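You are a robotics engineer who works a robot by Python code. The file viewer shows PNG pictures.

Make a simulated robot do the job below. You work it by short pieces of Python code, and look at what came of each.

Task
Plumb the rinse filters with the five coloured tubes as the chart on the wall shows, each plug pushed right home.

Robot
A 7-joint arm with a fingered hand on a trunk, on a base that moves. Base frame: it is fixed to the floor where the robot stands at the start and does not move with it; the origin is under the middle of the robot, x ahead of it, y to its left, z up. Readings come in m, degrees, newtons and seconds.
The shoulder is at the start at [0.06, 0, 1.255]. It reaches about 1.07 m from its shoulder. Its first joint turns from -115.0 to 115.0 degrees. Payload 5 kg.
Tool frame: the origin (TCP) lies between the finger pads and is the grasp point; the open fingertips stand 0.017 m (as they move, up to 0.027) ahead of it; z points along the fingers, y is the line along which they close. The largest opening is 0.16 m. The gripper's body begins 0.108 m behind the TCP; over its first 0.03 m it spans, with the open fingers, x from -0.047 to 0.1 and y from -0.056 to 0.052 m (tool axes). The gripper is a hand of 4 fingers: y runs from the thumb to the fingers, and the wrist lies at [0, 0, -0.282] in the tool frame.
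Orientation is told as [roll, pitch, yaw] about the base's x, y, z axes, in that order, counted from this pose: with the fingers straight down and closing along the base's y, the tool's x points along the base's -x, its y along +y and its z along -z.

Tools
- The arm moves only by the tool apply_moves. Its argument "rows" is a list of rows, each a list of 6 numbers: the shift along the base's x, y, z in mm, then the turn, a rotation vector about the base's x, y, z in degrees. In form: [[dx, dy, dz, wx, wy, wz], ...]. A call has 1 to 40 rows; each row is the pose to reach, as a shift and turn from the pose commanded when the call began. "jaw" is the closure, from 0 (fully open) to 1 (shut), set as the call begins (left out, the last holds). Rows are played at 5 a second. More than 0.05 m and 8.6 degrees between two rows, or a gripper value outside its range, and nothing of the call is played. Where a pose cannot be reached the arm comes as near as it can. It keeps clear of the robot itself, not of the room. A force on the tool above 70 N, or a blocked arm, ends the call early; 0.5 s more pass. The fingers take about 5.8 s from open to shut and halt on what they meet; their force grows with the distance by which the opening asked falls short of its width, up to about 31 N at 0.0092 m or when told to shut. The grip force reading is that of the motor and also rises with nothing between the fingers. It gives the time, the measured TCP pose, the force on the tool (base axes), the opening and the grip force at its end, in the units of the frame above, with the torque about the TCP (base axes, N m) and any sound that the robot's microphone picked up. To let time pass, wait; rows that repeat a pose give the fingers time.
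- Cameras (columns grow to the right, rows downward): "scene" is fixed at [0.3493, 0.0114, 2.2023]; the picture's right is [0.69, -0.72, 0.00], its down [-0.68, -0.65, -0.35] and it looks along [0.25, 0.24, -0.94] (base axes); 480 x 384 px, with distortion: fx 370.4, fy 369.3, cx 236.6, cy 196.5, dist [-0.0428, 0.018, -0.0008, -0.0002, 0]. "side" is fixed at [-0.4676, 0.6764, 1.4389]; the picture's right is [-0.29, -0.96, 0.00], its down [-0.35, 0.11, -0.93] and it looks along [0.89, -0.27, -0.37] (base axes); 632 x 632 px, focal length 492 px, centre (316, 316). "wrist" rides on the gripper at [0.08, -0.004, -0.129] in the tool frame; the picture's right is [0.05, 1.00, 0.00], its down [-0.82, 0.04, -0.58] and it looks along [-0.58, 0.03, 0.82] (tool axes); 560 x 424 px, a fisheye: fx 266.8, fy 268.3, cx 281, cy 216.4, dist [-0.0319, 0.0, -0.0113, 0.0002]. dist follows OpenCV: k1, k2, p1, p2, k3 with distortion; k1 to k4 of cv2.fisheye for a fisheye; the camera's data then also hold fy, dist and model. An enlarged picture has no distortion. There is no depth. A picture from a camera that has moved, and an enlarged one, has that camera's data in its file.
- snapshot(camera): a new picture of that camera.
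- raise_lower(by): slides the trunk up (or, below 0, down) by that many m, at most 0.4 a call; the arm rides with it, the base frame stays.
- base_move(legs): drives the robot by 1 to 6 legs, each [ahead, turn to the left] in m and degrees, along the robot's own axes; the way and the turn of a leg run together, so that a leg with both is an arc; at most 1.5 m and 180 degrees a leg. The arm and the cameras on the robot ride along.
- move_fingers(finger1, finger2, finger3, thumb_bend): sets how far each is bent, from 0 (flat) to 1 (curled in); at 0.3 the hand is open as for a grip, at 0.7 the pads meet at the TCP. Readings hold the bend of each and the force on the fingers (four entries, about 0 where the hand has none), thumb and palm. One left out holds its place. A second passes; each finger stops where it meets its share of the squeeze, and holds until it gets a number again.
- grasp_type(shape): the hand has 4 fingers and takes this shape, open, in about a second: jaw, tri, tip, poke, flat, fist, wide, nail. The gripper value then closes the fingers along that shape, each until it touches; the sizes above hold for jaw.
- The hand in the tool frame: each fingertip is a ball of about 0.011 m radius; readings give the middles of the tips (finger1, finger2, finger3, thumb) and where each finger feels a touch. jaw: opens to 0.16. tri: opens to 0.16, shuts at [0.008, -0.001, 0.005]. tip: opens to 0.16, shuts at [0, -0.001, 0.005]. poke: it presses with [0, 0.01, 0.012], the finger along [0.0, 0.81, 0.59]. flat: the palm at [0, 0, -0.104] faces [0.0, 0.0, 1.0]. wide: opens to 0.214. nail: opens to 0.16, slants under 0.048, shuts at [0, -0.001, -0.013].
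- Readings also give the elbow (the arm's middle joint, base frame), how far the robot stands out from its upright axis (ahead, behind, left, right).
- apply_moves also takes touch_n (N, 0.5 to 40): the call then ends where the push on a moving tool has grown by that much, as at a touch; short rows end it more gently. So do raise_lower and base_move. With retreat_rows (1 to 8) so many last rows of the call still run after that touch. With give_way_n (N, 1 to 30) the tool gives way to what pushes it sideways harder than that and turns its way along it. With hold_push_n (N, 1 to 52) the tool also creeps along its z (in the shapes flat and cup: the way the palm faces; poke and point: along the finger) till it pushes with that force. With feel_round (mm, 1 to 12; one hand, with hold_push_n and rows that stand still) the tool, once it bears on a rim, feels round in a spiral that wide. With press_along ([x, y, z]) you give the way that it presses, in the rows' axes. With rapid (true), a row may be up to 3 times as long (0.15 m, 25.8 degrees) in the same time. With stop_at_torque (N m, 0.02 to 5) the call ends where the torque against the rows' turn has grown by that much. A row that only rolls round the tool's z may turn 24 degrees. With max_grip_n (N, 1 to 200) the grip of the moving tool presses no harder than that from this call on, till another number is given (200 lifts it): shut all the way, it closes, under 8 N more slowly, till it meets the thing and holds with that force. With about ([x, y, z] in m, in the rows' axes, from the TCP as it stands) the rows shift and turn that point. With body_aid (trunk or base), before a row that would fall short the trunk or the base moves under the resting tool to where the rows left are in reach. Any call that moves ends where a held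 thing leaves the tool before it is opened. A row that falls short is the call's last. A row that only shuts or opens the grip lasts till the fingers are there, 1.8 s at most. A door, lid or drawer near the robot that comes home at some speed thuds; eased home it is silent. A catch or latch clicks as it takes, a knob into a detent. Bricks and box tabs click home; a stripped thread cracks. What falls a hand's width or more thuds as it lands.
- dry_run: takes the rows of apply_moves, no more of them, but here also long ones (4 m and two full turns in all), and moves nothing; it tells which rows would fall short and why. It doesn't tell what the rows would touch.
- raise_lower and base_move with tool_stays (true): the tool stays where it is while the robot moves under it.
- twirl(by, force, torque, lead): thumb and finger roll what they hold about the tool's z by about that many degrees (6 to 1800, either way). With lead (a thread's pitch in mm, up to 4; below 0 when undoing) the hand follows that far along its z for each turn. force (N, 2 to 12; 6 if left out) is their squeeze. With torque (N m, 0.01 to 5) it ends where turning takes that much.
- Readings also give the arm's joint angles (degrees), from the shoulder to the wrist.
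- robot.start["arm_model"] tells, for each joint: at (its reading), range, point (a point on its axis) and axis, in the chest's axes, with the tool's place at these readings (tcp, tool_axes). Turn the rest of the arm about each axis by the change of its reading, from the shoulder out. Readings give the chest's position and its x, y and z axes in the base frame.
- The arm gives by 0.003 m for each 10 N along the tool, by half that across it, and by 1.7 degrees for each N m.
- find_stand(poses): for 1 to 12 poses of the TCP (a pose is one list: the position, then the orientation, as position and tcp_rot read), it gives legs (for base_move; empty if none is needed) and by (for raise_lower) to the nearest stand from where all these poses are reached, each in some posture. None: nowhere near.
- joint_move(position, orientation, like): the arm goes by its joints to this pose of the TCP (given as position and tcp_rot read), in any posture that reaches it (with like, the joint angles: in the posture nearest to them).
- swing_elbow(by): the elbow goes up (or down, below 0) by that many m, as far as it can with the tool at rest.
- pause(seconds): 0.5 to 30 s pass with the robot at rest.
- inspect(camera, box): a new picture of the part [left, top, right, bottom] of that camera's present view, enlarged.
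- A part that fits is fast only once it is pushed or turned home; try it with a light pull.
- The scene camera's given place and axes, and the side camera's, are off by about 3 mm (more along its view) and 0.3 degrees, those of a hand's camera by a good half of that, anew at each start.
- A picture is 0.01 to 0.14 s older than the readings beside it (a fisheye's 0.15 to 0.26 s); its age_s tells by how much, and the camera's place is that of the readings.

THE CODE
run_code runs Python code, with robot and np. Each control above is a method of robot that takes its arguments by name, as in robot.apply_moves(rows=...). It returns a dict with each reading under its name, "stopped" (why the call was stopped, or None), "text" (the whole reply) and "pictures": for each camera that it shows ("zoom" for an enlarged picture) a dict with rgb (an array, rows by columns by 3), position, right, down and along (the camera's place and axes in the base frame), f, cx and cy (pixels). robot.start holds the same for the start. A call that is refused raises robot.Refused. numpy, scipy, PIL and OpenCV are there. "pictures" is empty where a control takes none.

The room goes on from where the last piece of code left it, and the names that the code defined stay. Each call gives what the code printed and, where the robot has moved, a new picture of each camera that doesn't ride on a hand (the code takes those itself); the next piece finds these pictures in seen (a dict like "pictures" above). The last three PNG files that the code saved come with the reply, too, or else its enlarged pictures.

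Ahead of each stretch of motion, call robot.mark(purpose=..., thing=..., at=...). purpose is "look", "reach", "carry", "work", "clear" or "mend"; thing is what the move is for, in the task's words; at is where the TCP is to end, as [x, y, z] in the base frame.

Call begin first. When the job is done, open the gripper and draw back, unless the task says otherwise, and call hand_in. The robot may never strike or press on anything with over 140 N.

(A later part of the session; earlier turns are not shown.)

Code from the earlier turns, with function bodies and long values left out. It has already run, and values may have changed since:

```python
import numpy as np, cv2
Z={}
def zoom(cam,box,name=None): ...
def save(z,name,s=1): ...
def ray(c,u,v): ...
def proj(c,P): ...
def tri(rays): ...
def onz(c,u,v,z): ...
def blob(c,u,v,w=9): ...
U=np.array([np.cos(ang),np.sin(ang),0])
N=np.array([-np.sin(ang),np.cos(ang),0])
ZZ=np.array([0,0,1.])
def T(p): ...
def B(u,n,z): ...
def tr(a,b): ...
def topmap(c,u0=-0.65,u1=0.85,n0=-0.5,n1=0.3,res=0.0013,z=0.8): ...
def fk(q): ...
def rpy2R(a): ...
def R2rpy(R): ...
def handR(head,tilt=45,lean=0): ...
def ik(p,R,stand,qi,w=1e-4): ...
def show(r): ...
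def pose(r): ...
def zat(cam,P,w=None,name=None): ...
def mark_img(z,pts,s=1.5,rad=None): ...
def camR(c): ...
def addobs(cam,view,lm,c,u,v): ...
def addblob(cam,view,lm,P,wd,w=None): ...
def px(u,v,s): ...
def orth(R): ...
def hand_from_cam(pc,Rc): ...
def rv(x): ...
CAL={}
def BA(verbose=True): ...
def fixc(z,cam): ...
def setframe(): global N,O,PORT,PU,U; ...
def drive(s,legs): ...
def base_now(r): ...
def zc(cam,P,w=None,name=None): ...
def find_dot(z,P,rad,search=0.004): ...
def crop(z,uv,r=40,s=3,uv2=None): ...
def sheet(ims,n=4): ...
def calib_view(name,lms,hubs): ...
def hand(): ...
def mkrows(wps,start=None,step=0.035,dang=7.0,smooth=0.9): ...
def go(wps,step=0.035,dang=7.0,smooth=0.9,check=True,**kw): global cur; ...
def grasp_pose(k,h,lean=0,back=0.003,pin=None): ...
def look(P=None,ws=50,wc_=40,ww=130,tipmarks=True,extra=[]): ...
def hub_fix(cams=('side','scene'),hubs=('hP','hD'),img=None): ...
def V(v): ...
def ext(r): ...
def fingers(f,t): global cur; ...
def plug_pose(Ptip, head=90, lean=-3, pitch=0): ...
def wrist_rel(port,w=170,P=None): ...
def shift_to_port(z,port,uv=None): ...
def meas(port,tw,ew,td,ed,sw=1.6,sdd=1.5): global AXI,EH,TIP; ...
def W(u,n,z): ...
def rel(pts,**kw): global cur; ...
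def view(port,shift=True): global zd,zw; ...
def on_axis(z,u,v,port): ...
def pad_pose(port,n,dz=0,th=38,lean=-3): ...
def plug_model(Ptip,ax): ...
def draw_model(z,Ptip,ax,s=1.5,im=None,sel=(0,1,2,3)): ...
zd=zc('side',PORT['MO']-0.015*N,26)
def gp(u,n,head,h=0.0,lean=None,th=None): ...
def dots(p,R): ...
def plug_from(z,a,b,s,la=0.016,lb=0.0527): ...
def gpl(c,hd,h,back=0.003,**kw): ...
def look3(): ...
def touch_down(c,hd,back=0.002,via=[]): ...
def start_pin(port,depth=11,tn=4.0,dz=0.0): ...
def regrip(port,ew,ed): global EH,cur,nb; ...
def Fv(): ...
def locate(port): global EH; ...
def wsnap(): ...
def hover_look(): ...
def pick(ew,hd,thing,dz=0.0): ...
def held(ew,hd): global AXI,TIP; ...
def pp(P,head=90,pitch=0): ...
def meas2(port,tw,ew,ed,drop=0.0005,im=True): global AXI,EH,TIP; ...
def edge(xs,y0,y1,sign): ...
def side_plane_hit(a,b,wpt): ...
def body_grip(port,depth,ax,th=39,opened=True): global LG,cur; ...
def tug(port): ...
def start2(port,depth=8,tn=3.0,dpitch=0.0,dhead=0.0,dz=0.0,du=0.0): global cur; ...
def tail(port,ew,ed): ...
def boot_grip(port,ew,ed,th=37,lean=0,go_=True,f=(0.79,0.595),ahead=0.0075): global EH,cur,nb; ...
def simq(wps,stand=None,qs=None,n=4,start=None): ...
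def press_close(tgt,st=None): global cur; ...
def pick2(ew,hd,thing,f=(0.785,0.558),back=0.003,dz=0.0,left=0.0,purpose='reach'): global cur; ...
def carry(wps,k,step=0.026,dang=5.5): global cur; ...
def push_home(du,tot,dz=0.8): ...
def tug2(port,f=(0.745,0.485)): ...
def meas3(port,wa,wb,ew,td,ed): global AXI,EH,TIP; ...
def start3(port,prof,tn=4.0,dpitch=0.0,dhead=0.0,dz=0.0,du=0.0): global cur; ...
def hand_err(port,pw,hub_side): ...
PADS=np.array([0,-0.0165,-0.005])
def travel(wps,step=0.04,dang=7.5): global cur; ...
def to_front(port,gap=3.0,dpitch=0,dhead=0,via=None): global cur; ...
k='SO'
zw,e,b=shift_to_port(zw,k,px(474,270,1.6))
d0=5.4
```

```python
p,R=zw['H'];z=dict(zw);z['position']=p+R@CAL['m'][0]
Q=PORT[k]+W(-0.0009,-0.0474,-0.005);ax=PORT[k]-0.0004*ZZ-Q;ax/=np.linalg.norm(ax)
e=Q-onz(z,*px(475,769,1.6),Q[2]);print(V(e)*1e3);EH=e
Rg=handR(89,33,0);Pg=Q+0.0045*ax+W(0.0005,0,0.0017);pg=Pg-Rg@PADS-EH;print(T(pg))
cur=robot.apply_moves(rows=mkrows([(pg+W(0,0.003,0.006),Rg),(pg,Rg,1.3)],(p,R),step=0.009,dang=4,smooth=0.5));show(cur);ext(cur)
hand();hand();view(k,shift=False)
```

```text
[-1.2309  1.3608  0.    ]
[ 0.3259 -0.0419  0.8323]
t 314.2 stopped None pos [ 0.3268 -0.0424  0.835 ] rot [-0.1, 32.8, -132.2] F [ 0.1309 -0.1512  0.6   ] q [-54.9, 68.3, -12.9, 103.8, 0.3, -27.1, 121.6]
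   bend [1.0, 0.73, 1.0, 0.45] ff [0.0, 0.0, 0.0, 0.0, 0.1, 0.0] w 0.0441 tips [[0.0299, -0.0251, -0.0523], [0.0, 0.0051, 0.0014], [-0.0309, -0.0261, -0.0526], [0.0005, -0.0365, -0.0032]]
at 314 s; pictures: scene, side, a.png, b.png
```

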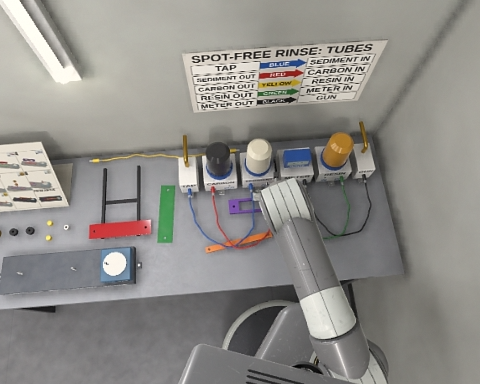

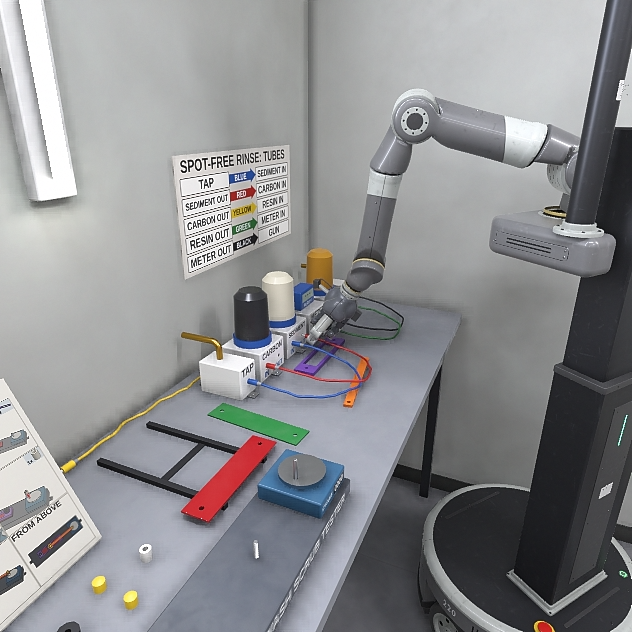

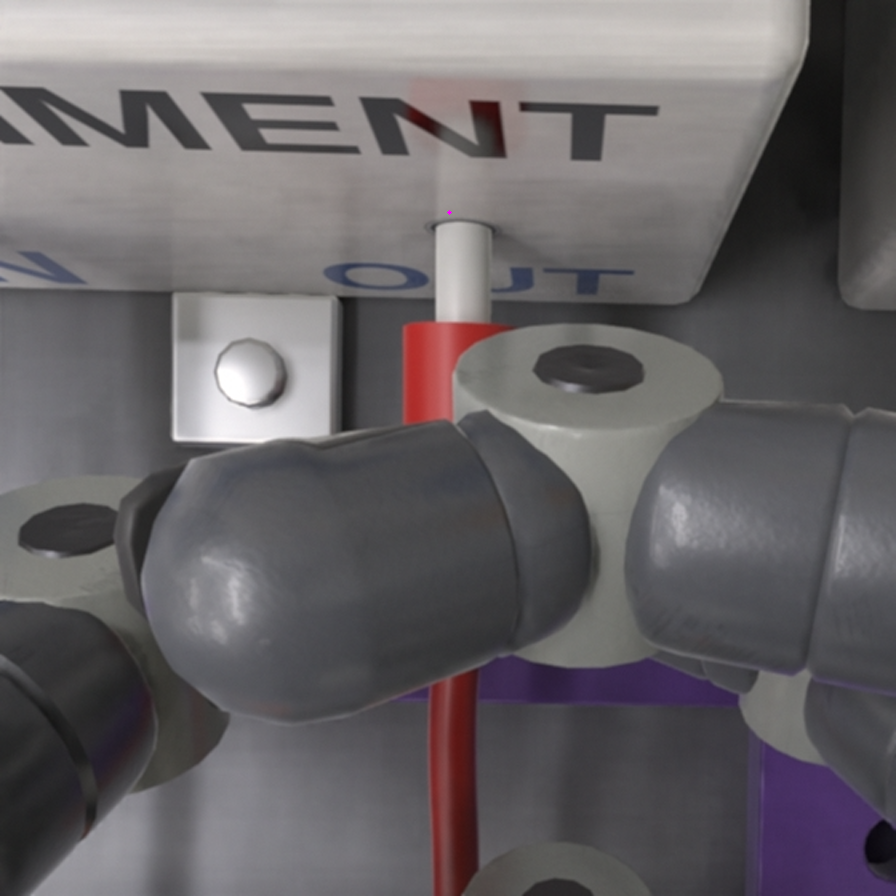

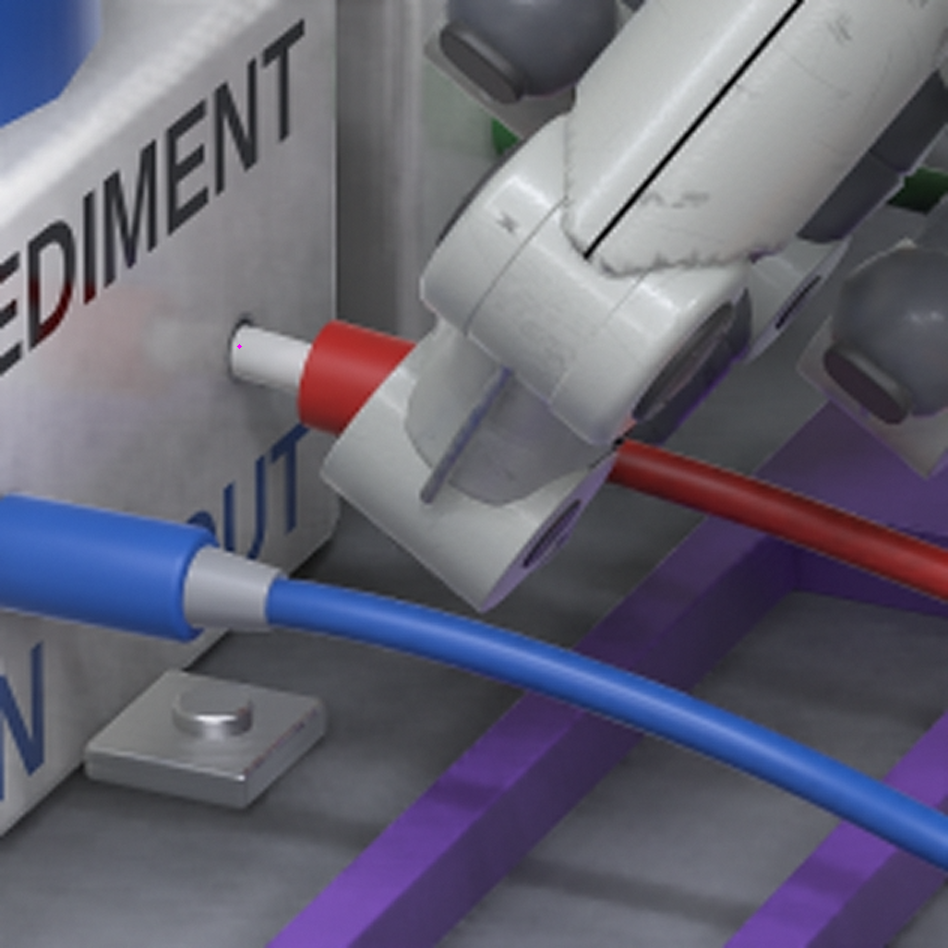

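```python
robot.mark(purpose='work',thing='red tube plug into SEDIMENT OUT',at=(hand()[0]+0.012*N).tolist())
fingers(0.795,0.572)
hand();hand();view(k,shift=False)
```

```text
t 315.3 stopped None pos [ 0.3266 -0.0421  0.8347] rot [-0.3, 32.6, -132.3] F [-1.5415  0.2524 -0.8   ] q [-54.8, 68.4, -12.9, 103.8, 0.3, -27.1, 121.6]
   bend [1.0, 0.75, 1.0, 0.43] ff [0.1, 7.2, 0.1, 0.1, 8.5, 0.0] w 0.0414 tips [[0.0299, -0.0251, -0.0523], [-0.0007, -0.0005, -0.0026], [-0.0309, -0.0261, -0.0526], [0.0008, -0.0291, -0.0051]]
   ['mean force: [-0.92, 1.06, -0.17]', 'touch: [-, [0.0015, -0.0073, -0.003], -, [0.0037, -0.02, -0.0017]]']
   gf 7.6
at 316 s; pictures: scene, side, a.png, b.png
```

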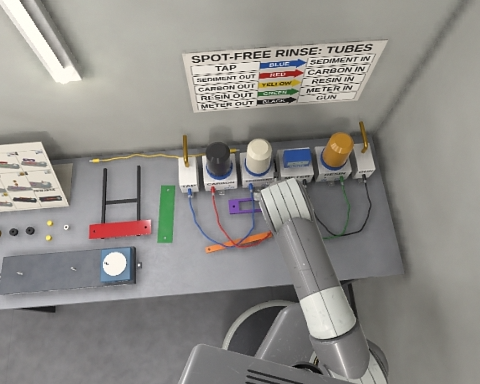

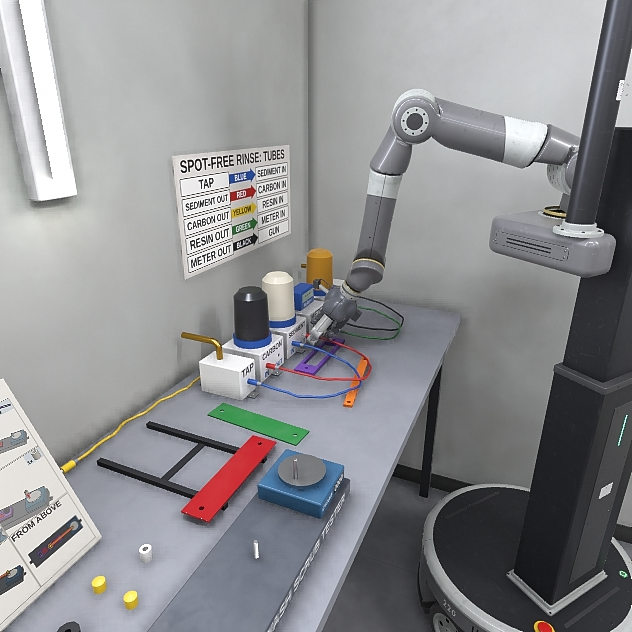

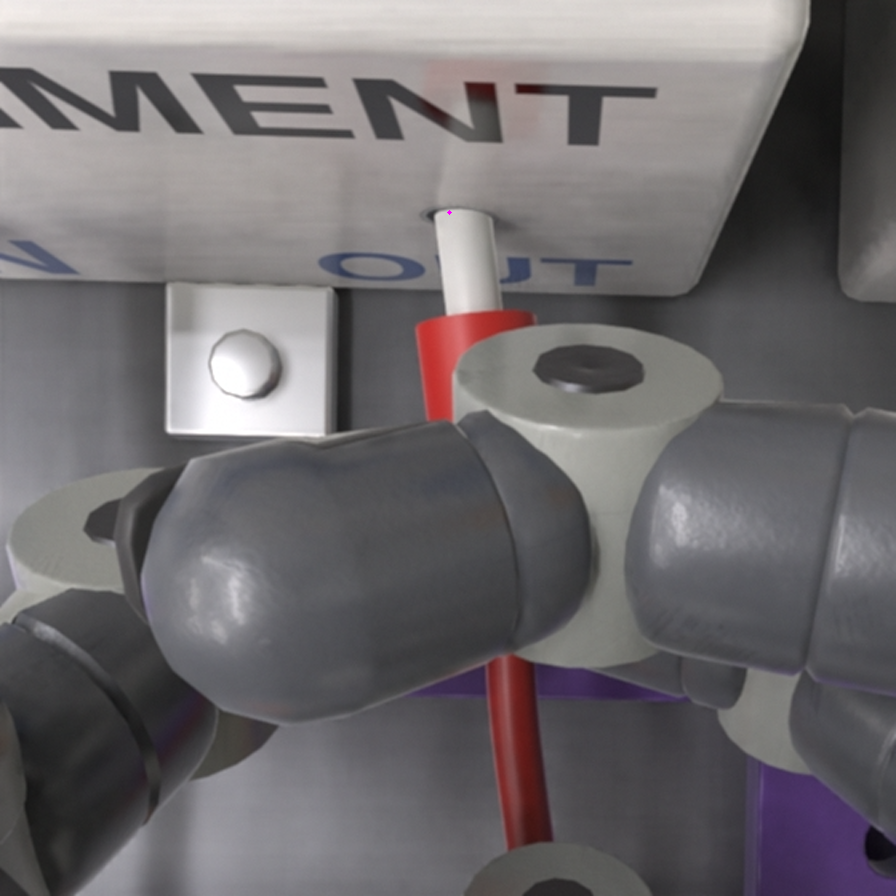

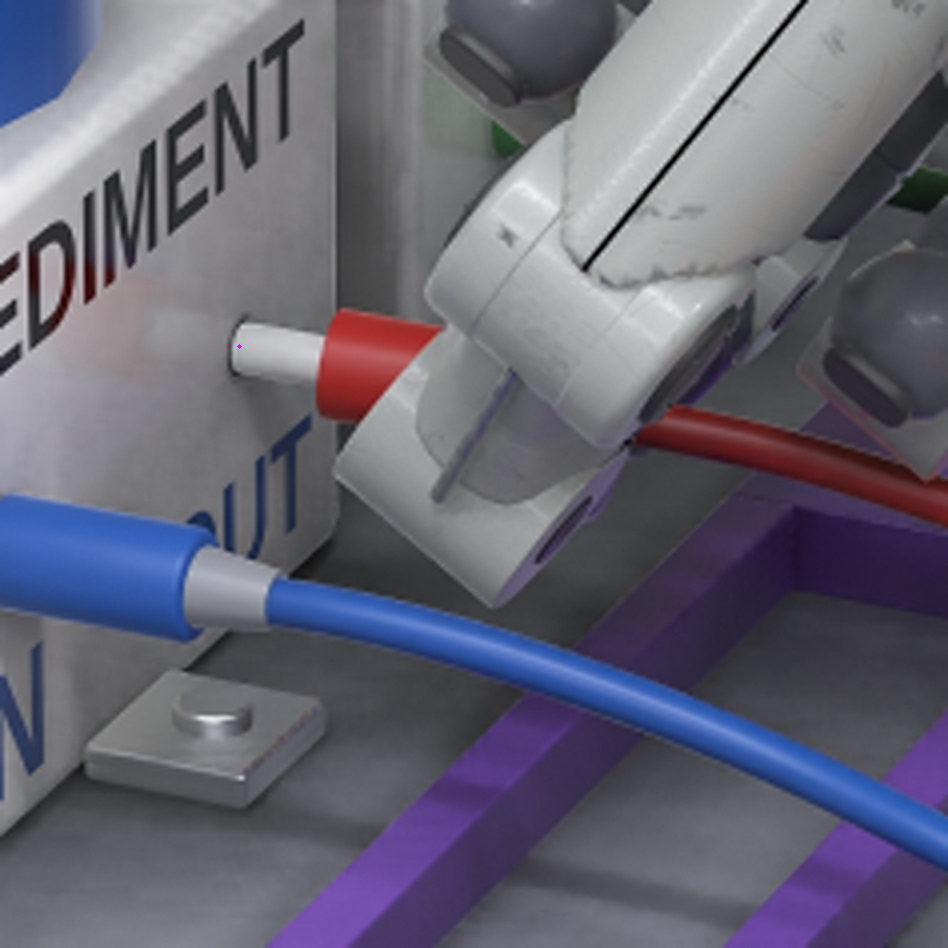

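```python
zw0=zw
zw,e,b=shift_to_port(zw,k,px(464,228,1.6));print(V(e)*1e3)
P=side_plane_hit((645,424),(760,450),(510,660));print(V(P-PORT[k])*1e3)
P=side_plane_hit((645,424),(760,450),(513,720));print(V(P-PORT[k])*1e3)
P=side_plane_hit((233,348),(325,361),(476,325));print(V(P-PORT[k])*1e3)
for pt in [(233,348),(325,361),(645,424)]:
    o,d=ray(zd,*px(*pt,1.5));t=((PORT[k]-o)@U)/(d@U);print(V(o+t*d-PORT[k])*1e3)
save(draw_model(zd,PORT[k]+0.0043*N,N,sel=(1,2,3)),'b')
```

```text
[-1.7356  1.5565  0.5944]
[  6.0293 -50.1231  -3.2073]
[  6.4923 -57.4082  -3.7457]
[  1.5175 -10.9472  -0.5776]
[ 0.      0.8023 -0.3663]
[  0.     -11.9061   0.1808]
[  0.     -55.4618  -0.3457]
at 316 s; pictures: b.png
```

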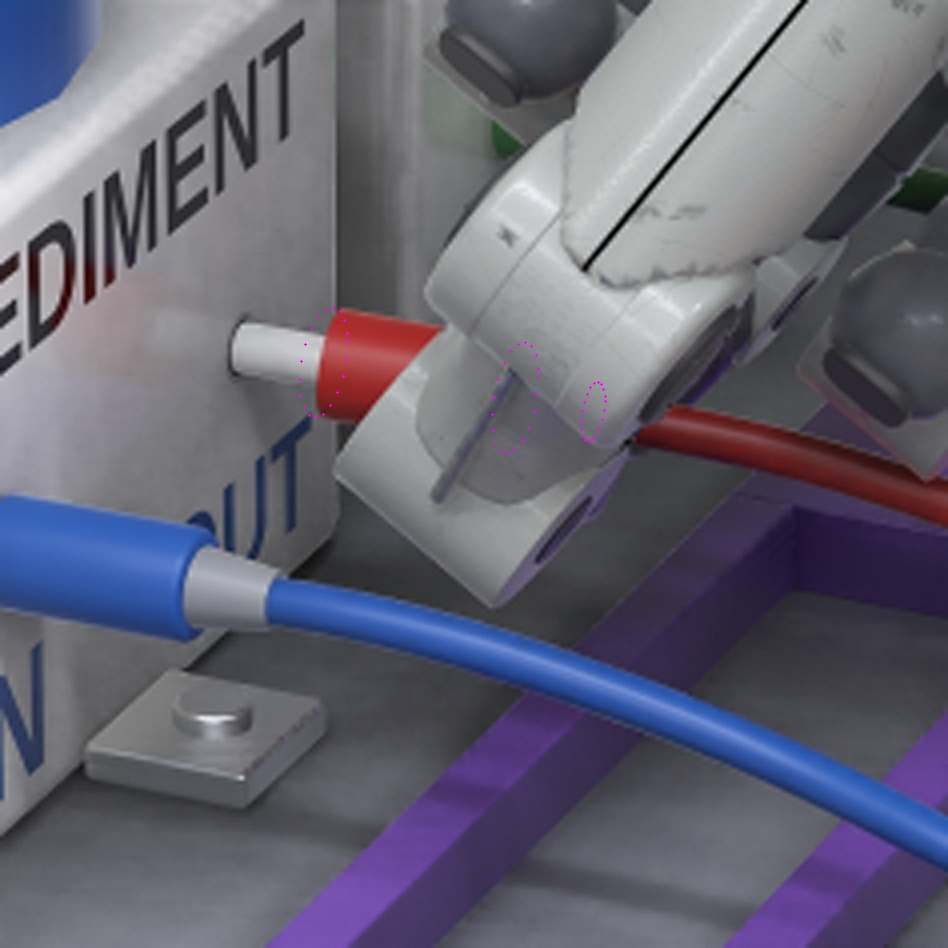

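```python
rel([(-2.5,1,1.3),(-4.3,2.8,2.3),(-4.8,5.5,2.6)],touch_n=10)
hand();hand();view(k,shift=False)
```

```text
t 316.7 stopped None pos [ 0.3233 -0.0365  0.8368] rot [-0.2, 32.6, -132.3] F [-0.0918 -3.2545 -0.3   ] q [-55.1, 68.2, -12.8, 103.0, 0.3, -25.8, 121.2]
   bend [1.0, 0.75, 1.0, 0.44] ff [0.0, 7.6, 0.0, 0.0, 7.0, 0.0] w 0.0401 tips [[0.0299, -0.0251, -0.0523], [-0.0007, -0.0005, -0.0026], [-0.0309, -0.0261, -0.0526], [0.0004, -0.0265, -0.0072]]
   ['touch: [-, [0.003, -0.0071, -0.0018], -, [0.0038, -0.0189, -0.001]]']
at 317 s; pictures: scene, side, a.png, b.png
```

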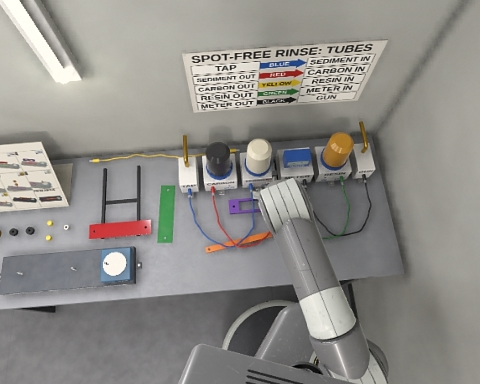

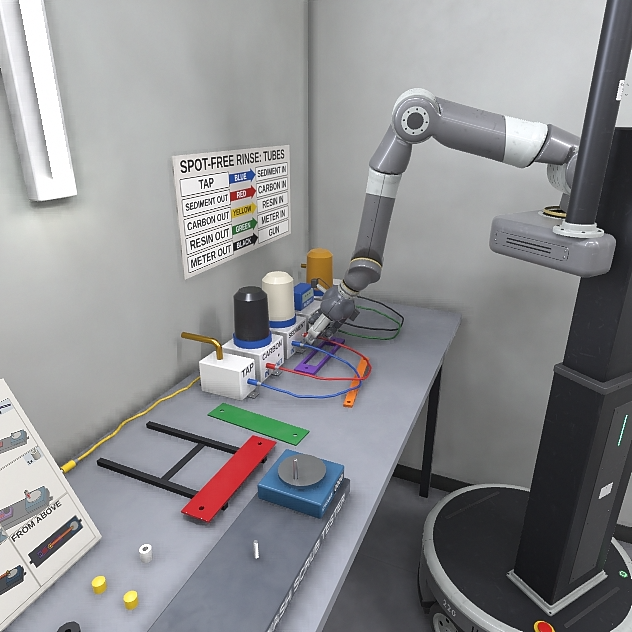

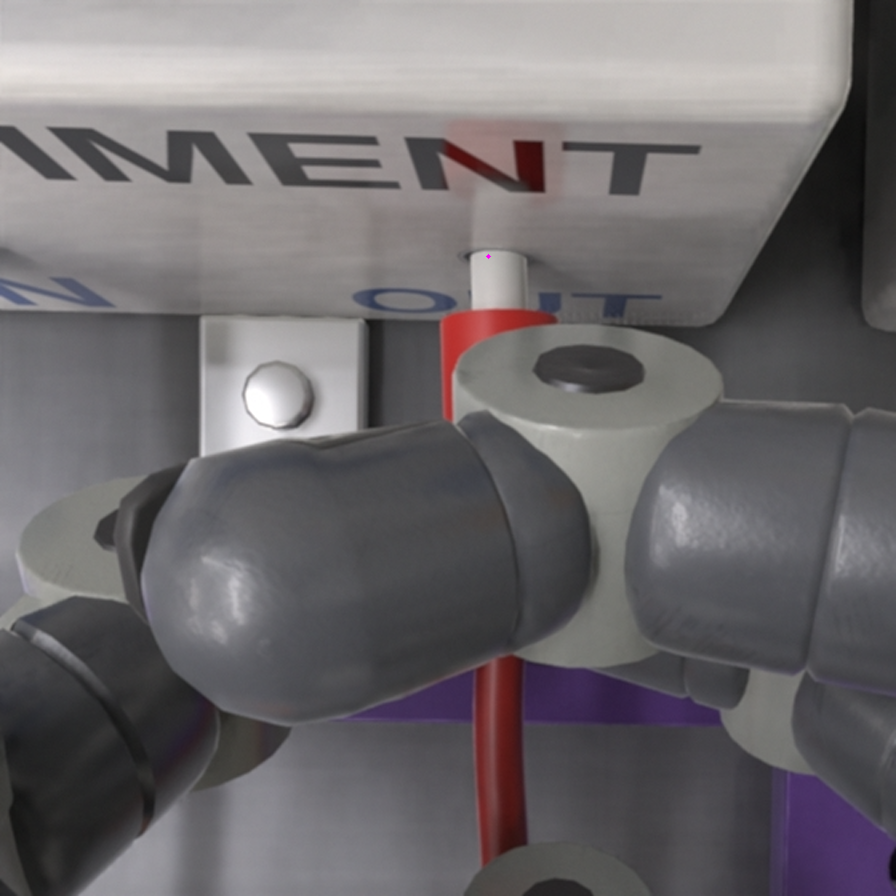

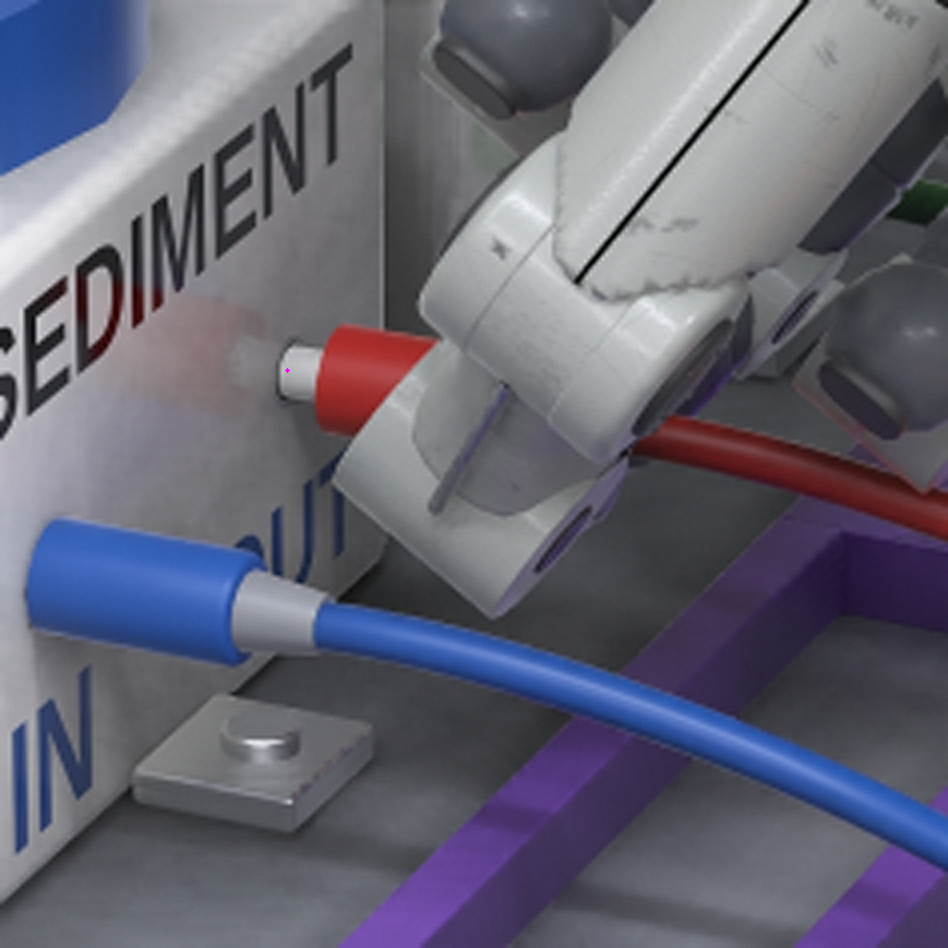

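```python
push_home(0,18,0.6)
```

```text
t 318.2 stopped None pos [ 0.3226 -0.0288  0.8353] rot [0.0, 32.4, -131.9] F [ -1.0908 -22.1111   1.2   ] q [-54.3, 68.7, -12.4, 100.9, -0.8, -23.8, 120.3]
   bend [1.0, 0.76, 1.0, 0.55] ff [0.1, 13.7, 0.0, 0.1, 14.5, 0.0] w 0.039 tips [[0.0299, -0.0251, -0.0523], [-0.0001, -0.0004, -0.0043], [-0.0309, -0.0261, -0.0526], [0.0001, -0.0279, -0.0077]]
   ['touch: [-, [0.004, -0.0071, -0.002], -, [0.004, -0.02, -0.0044]]', 'heard: snap']
at 318 s; pictures: scene, side, a.png, b.png
```

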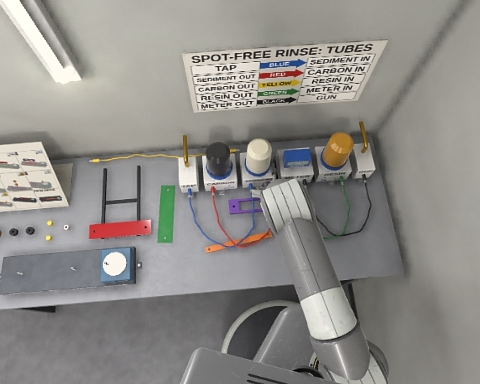

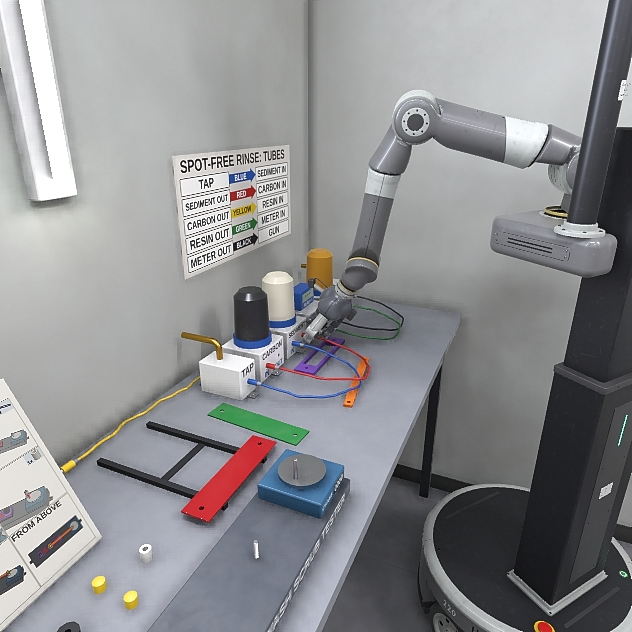

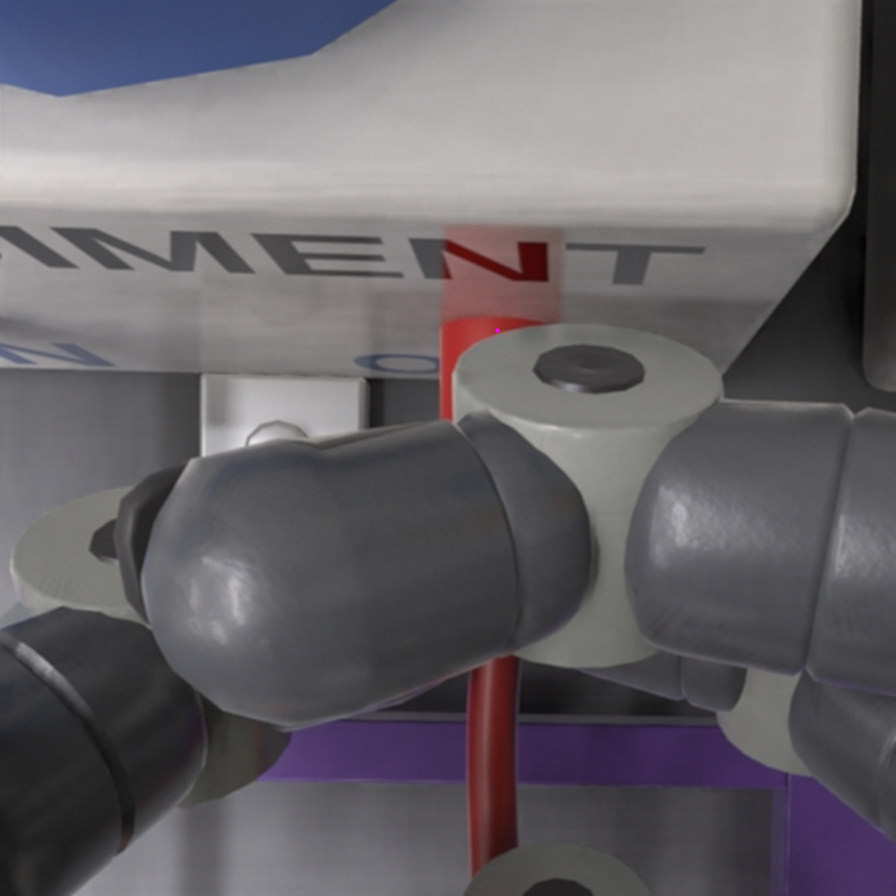

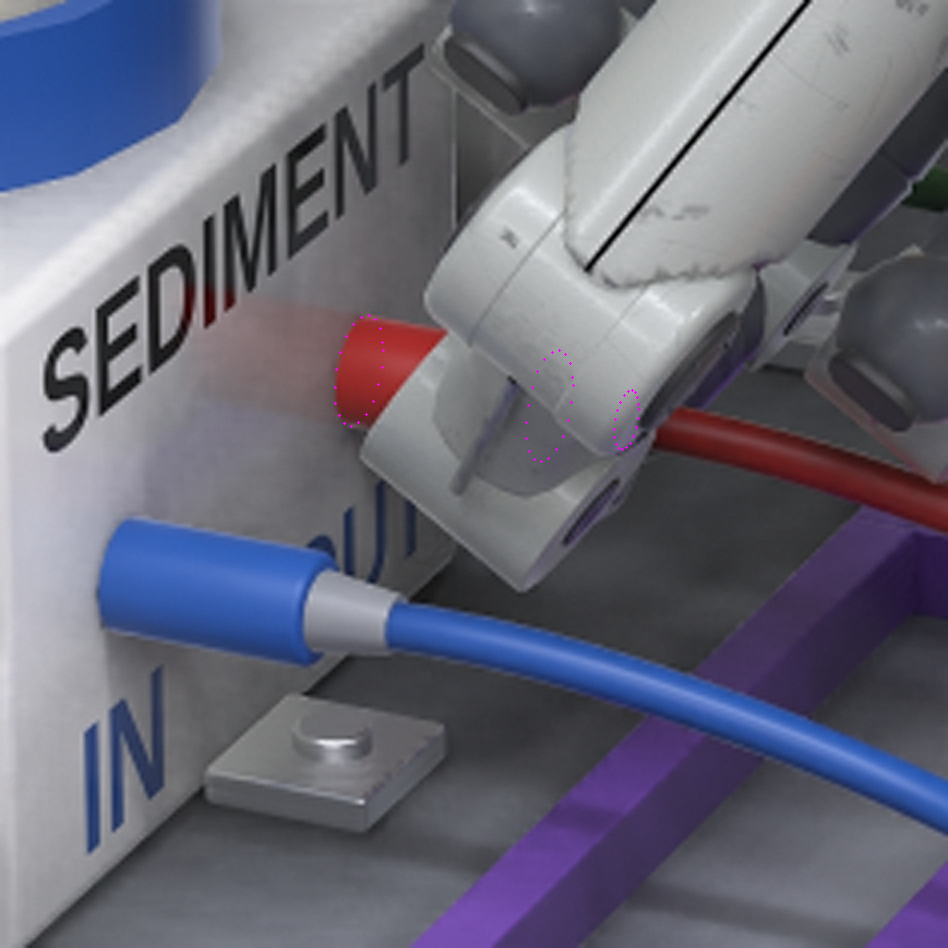

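```python
tug2(k,f=(0.752,0.52))
hand()
save(draw_model(zc('side',PORT[k]-0.012*N,26),PORT[k]+0.016*N,N,sel=(1,2,3)),'a')
z1=zc('scene',B(-0.1,0.12,0.8),200,'ys');save(z1,'b',2)
z2=zc('side',B(-0.2,0.12,0.8),260,'yd');save(z2,'c',1.5)
```

```text
t 319.3 stopped None pos [ 0.323  -0.0312  0.8363] rot [-0.1, 33.1, -132.4] F [ 1.0597  4.8864 -1.4   ] q [-55.1, 68.4, -12.7, 102.4, 1.3, -25.8, 120.3]
   bend [1.0, 0.76, 1.0, 0.56] ff [0.1, 3.9, 0.1, 0.1, 2.8, 0.1] w 0.038 tips [[0.0299, -0.0251, -0.0523], [0.0006, -0.0004, -0.0028], [-0.0309, -0.0261, -0.0526], [0.0001, -0.0278, -0.0089]]
   ['touch: [-, [0.002, -0.0095, -0.0024], -, [-0.0003, -0.0173, -0.0066]]']
t 320.1 stopped None pos [ 0.3214 -0.0364  0.8369] rot [-0.1, 32.8, -132.4] F [-0.0655  0.0756 -0.9   ] q [-55.1, 68.3, -12.7, 102.8, 1.3, -26.0, 120.3]
   bend [1.0, 0.75, 1.0, 0.46] ff [0.0, 0.3, 0.0, 0.0, 0.0, 0.1] w 0.0391 tips [[0.0299, -0.0251, -0.0523], [-0.0001, -0.0005, -0.0008], [-0.0309, -0.0261, -0.0526], [-0.0006, -0.0397, -0.0101]]
   ['mean force: [0.93, 1.06, 0.12]']
   gf 0.0
at 320 s; pictures: scene, side, a.png, b.png, c.png
```

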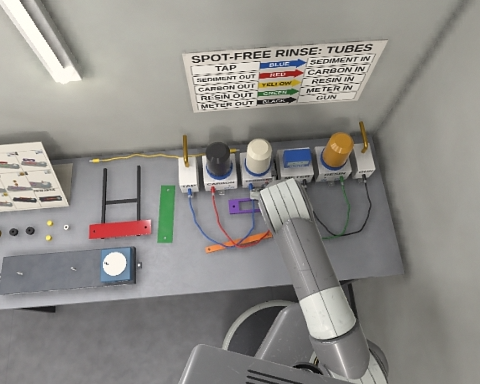

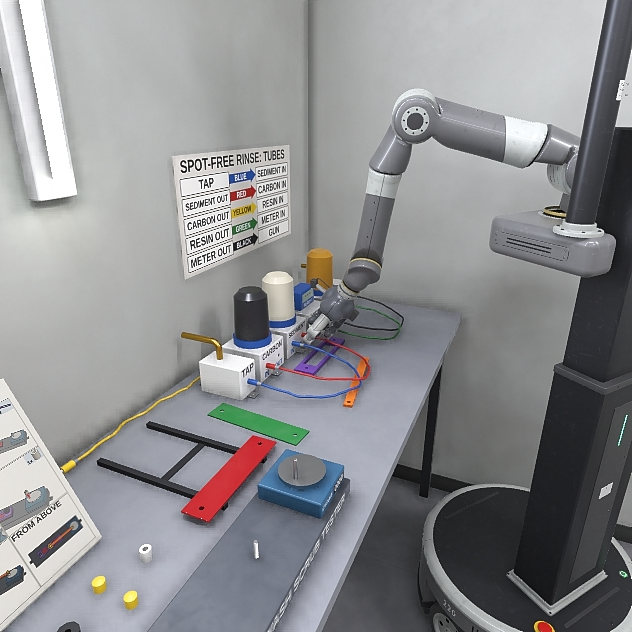

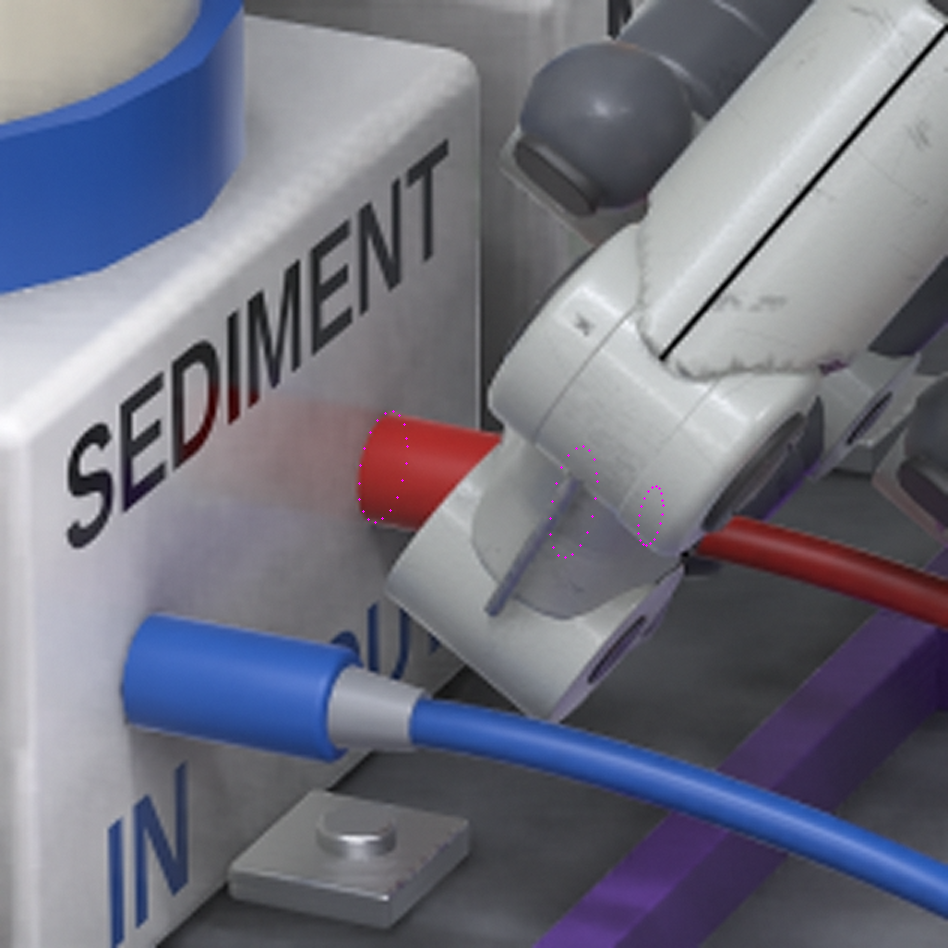

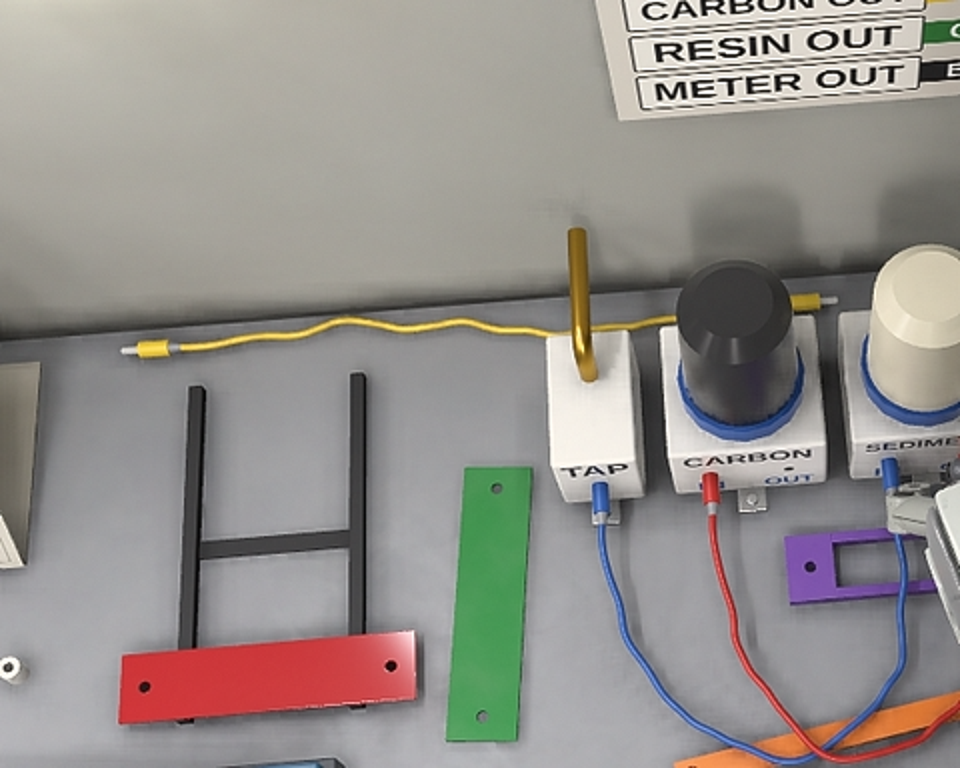

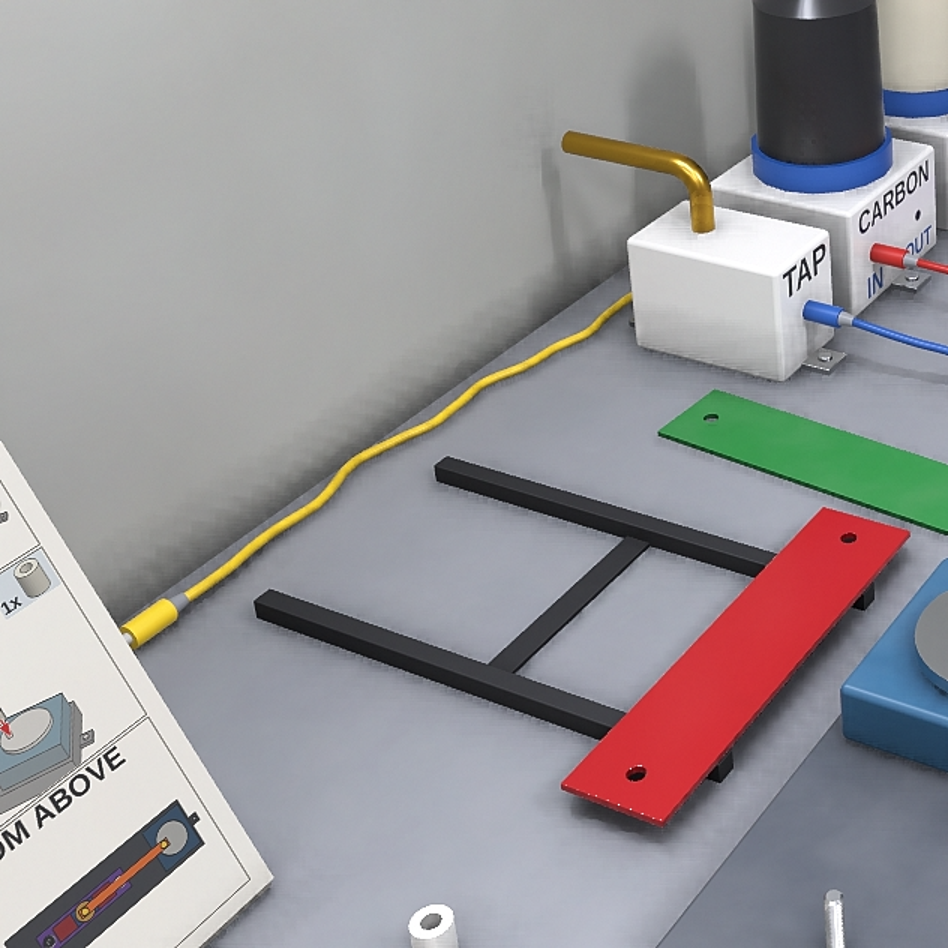

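```python
z=Z['ys'];rgb=z['rgb'].astype(float)
m=(rgb[...,0]-rgb[...,2]>70)&(rgb[...,1]>140)
pts=[]
for x in range(66,420,8):
    ys=np.where(m[140:185,x])[0]
    if len(ys): 
        w=(rgb[140:185,x,0]-rgb[140:185,x,2])[ys];y=140+(ys*w).sum()/w.sum()
        pts.append(T(onz(z,*px(x*2+0.5,y*2+0.5,2),0.803))[:2])
print(np.round(np.array(pts),3).tolist())
for nm,pt,zz in [('railL end',(197,386),0.812),('railR end',(358,373),0.812),('tap back top L',(547,336),0.885),('tap front top L',(553,437),0.885),('poster',(40,362),0.8),('poster fr',(23,567),0.8),('table edge',(200,323),0.8),('table edge',(500,300),0.8)]:
    print(nm,T(onz(z,*px(*pt,2),zz)))
save(zc('scene',B(-0.45,0.08,0.8),100,'y1'),'a',2)
save(zc('side',B(-0.39,0.15,0.8),105,'y2'),'b',1.5)
save(zc('side',B(-0.06,0.13,0.8),105,'y3'),'c',1.5)
print(cur['text'])
```

```text
[[-0.396, 0.179], [-0.382, 0.179], [-0.368, 0.178], [-0.354, 0.178], [-0.34, 0.178], [-0.326, 0.181], [-0.312, 0.182], [-0.297, 0.183], [-0.283, 0.182], [-0.269, 0.182], [-0.255, 0.183], [-0.241, 0.188], [-0.227, 0.192], [-0.213, 0.191], [-0.199, 0.187], [-0.184, 0.182], [-0.17, 0.179], [-0.156, 0.18], [-0.142, 0.18], [-0.128, 0.181], [-0.114, 0.181], [-0.1, 0.175], [-0.085, 0.17], [-0.071, 0.168], [-0.057, 0.167], [-0.043, 0.163], [-0.015, 0.151], [-0.001, 0.165], [0.014, 0.165], [0.028, 0.164], [0.042, 0.166], [0.056, 0.168]]
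railL end [-0.3486  0.1345  0.812 ]
railR end [-0.209   0.1346  0.812 ]
tap back top L [-0.0337  0.1185  0.885 ]
tap front top L [-0.0319  0.0266  0.885 ]
poster [-0.4919  0.1762  0.8   ]
poster fr [-0.4934 -0.0157  0.8   ]
table edge [-0.3524  0.2022  0.8   ]
table edge [-0.0857  0.2014  0.8   ]
clock: 320.1
position: [0.8253, 0.285, 0.8369]
tcp_rot: [-0.1, 32.8, -132.4]
wrist_force: [0.0, 0.1, -0.9]
mean force: [0.93, 1.06, 0.12]
torque: [-0.01, -0.03, 0.05]
width: 0.0391
gripper_force: 0.0
shape: fingers
bend: [1.0, 0.75, 1.0, 0.46]
finger forces: [0.0, 0.3, 0.0, 0.0, 0.0, 0.1]
fingertips: [[0.0299, -0.0251, -0.0523], [-0.0001, -0.0005, -0.0008], [-0.0309, -0.0261, -0.0526], [-0.0006, -0.0397, -0.0101]]
joint angles: [-55.1, 68.3, -12.7, 102.8, 1.3, -26.0, 120.3]
elbow: [0.609, 0.1141, 1.4428]
trunk travel left (down, up): [-0.948, 0.042]
robot x, y, heading: [0.4004, -0.2376, 12.3]
stands out: [0.573, 0.302, 0.488, 0.345]
chest position: [0.3976, -0.2384, 1.3389]
chest axes: [[0.9769, 0.2135, 0.0], [-0.2135, 0.9769, -0.0002], [0.0, 0.0002, 1.0]]
at 320 s; pictures: a.png, b.png, c.png
```

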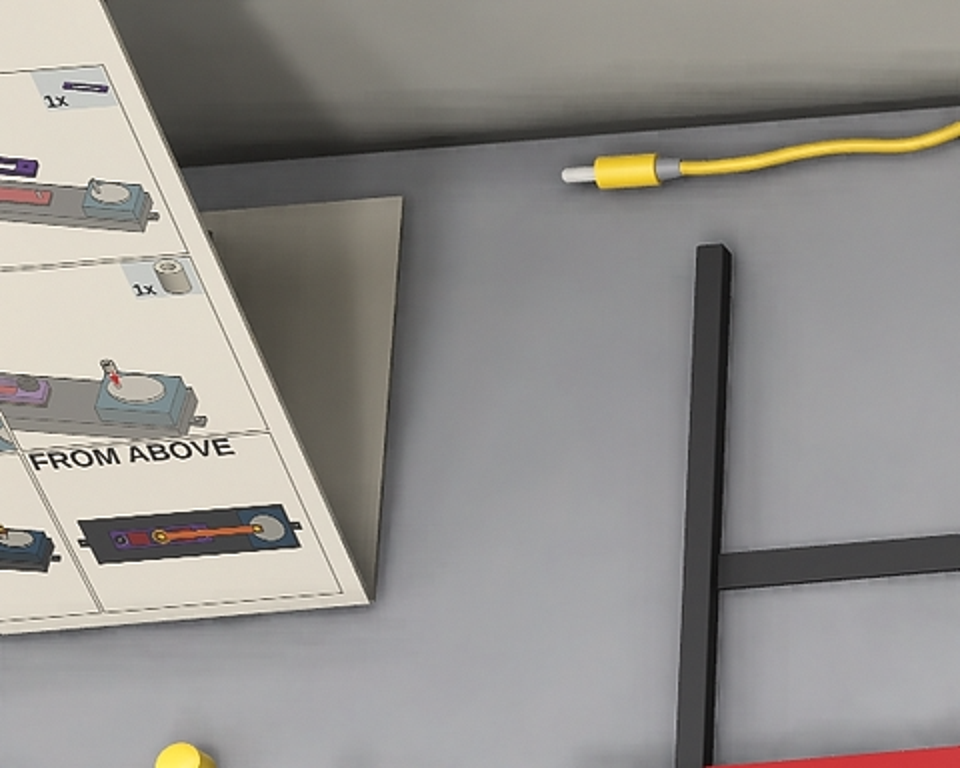

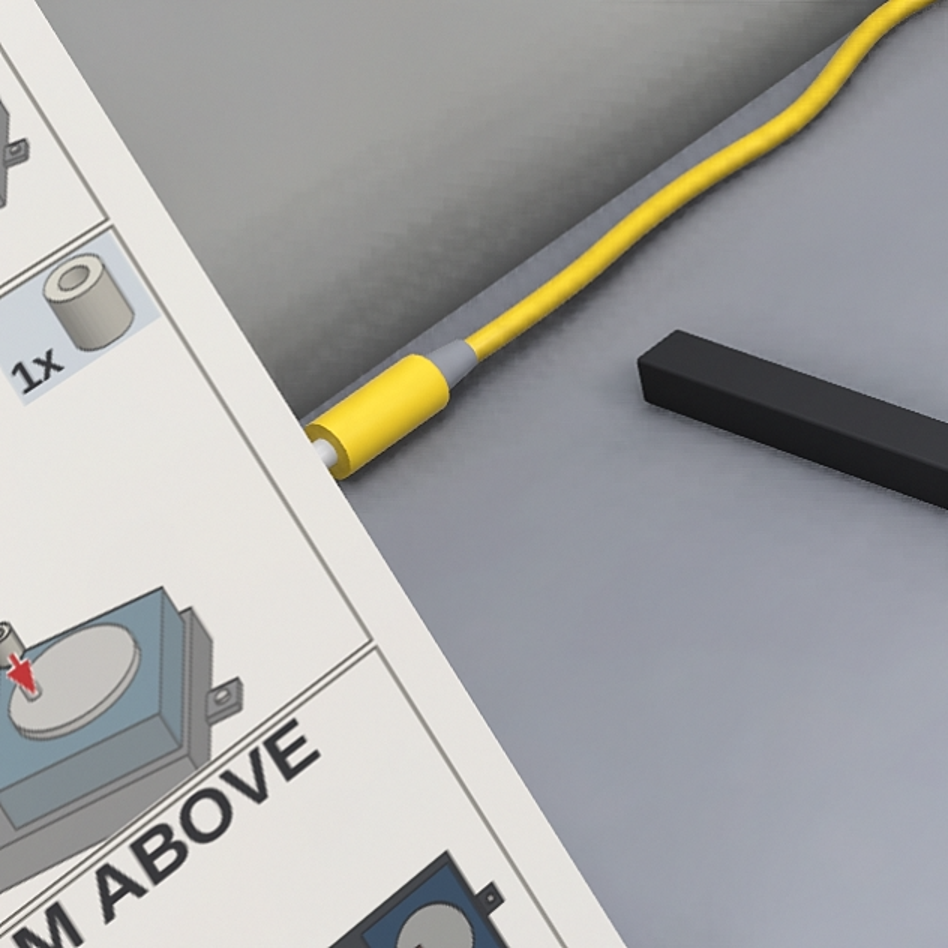

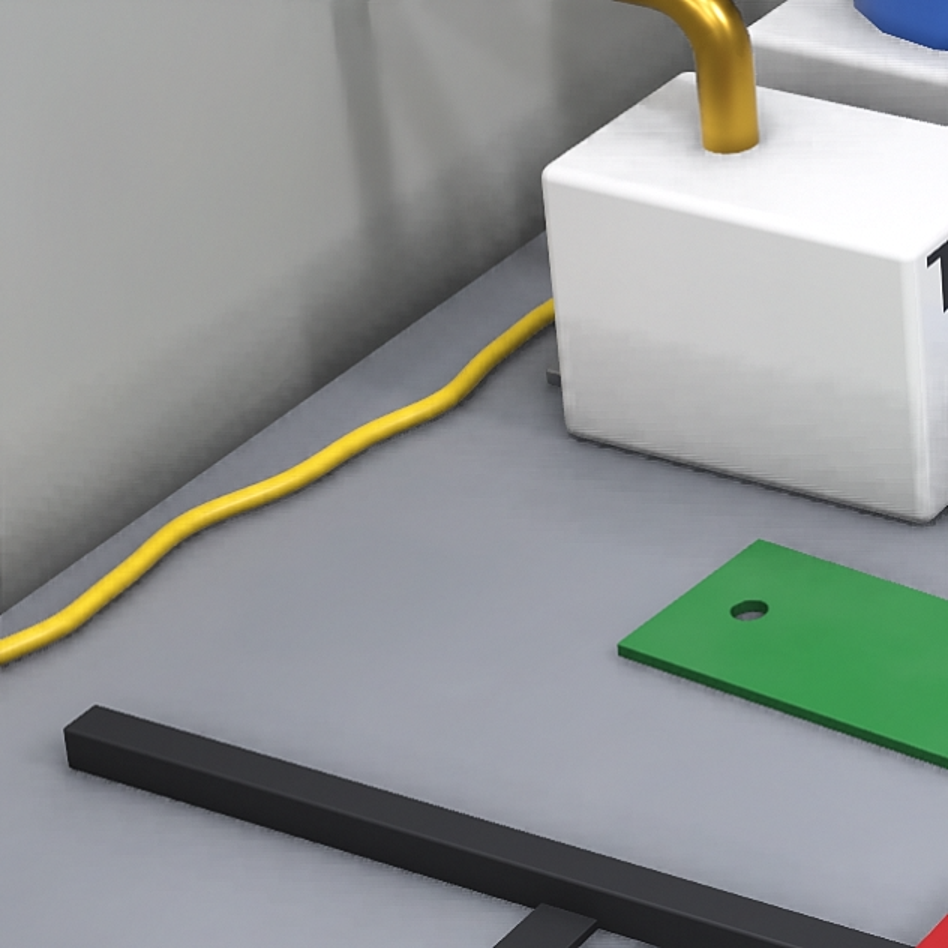

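```python
S=fixc(seen['scene'],'scene');D=fixc(seen['side'],'side')
print('leg foot',T(onz(S,57,310,0.0)),'right leg',T(onz(D,424,496,0.0)))
print('side cam',T(D['position']),'scene',T(S['position']))
z=fixc(zoom('scene',[0,224,200,384]),'scene');save(z,'a',2)
z=fixc(zoom('side',[332,332,632,632]),'side');save(z,'b',1.5)
# pipe end at the wall
P,e=tri([ray(Z['ys'],*px(577,232,2)),ray(Z['yd'],*px(567,142,1.5))]);print('pipe end',T(P),e)
z=fixc(zoom('side',[332,0,632,300]),'side');save(z,'c',1.5)
print(base_now(cur),T(cur['chest position']))
```

```text
leg foot [-0.8835 -0.3441  0.    ] right leg [ 0.7405 -0.3422  0.    ]
side cam [-0.9104 -0.5853  1.4402] scene [ 0.141  -0.5535  2.2023]
pipe end [-0.0002  0.1896  0.929 ] [np.float64(0.00040236818178844753), np.float64(0.00040236818178812693)]
[ 0.3423 -0.7096 53.1945] [ 0.3407 -0.7121  1.3389]
at 320 s; pictures: a.png, b.png, c.png
```

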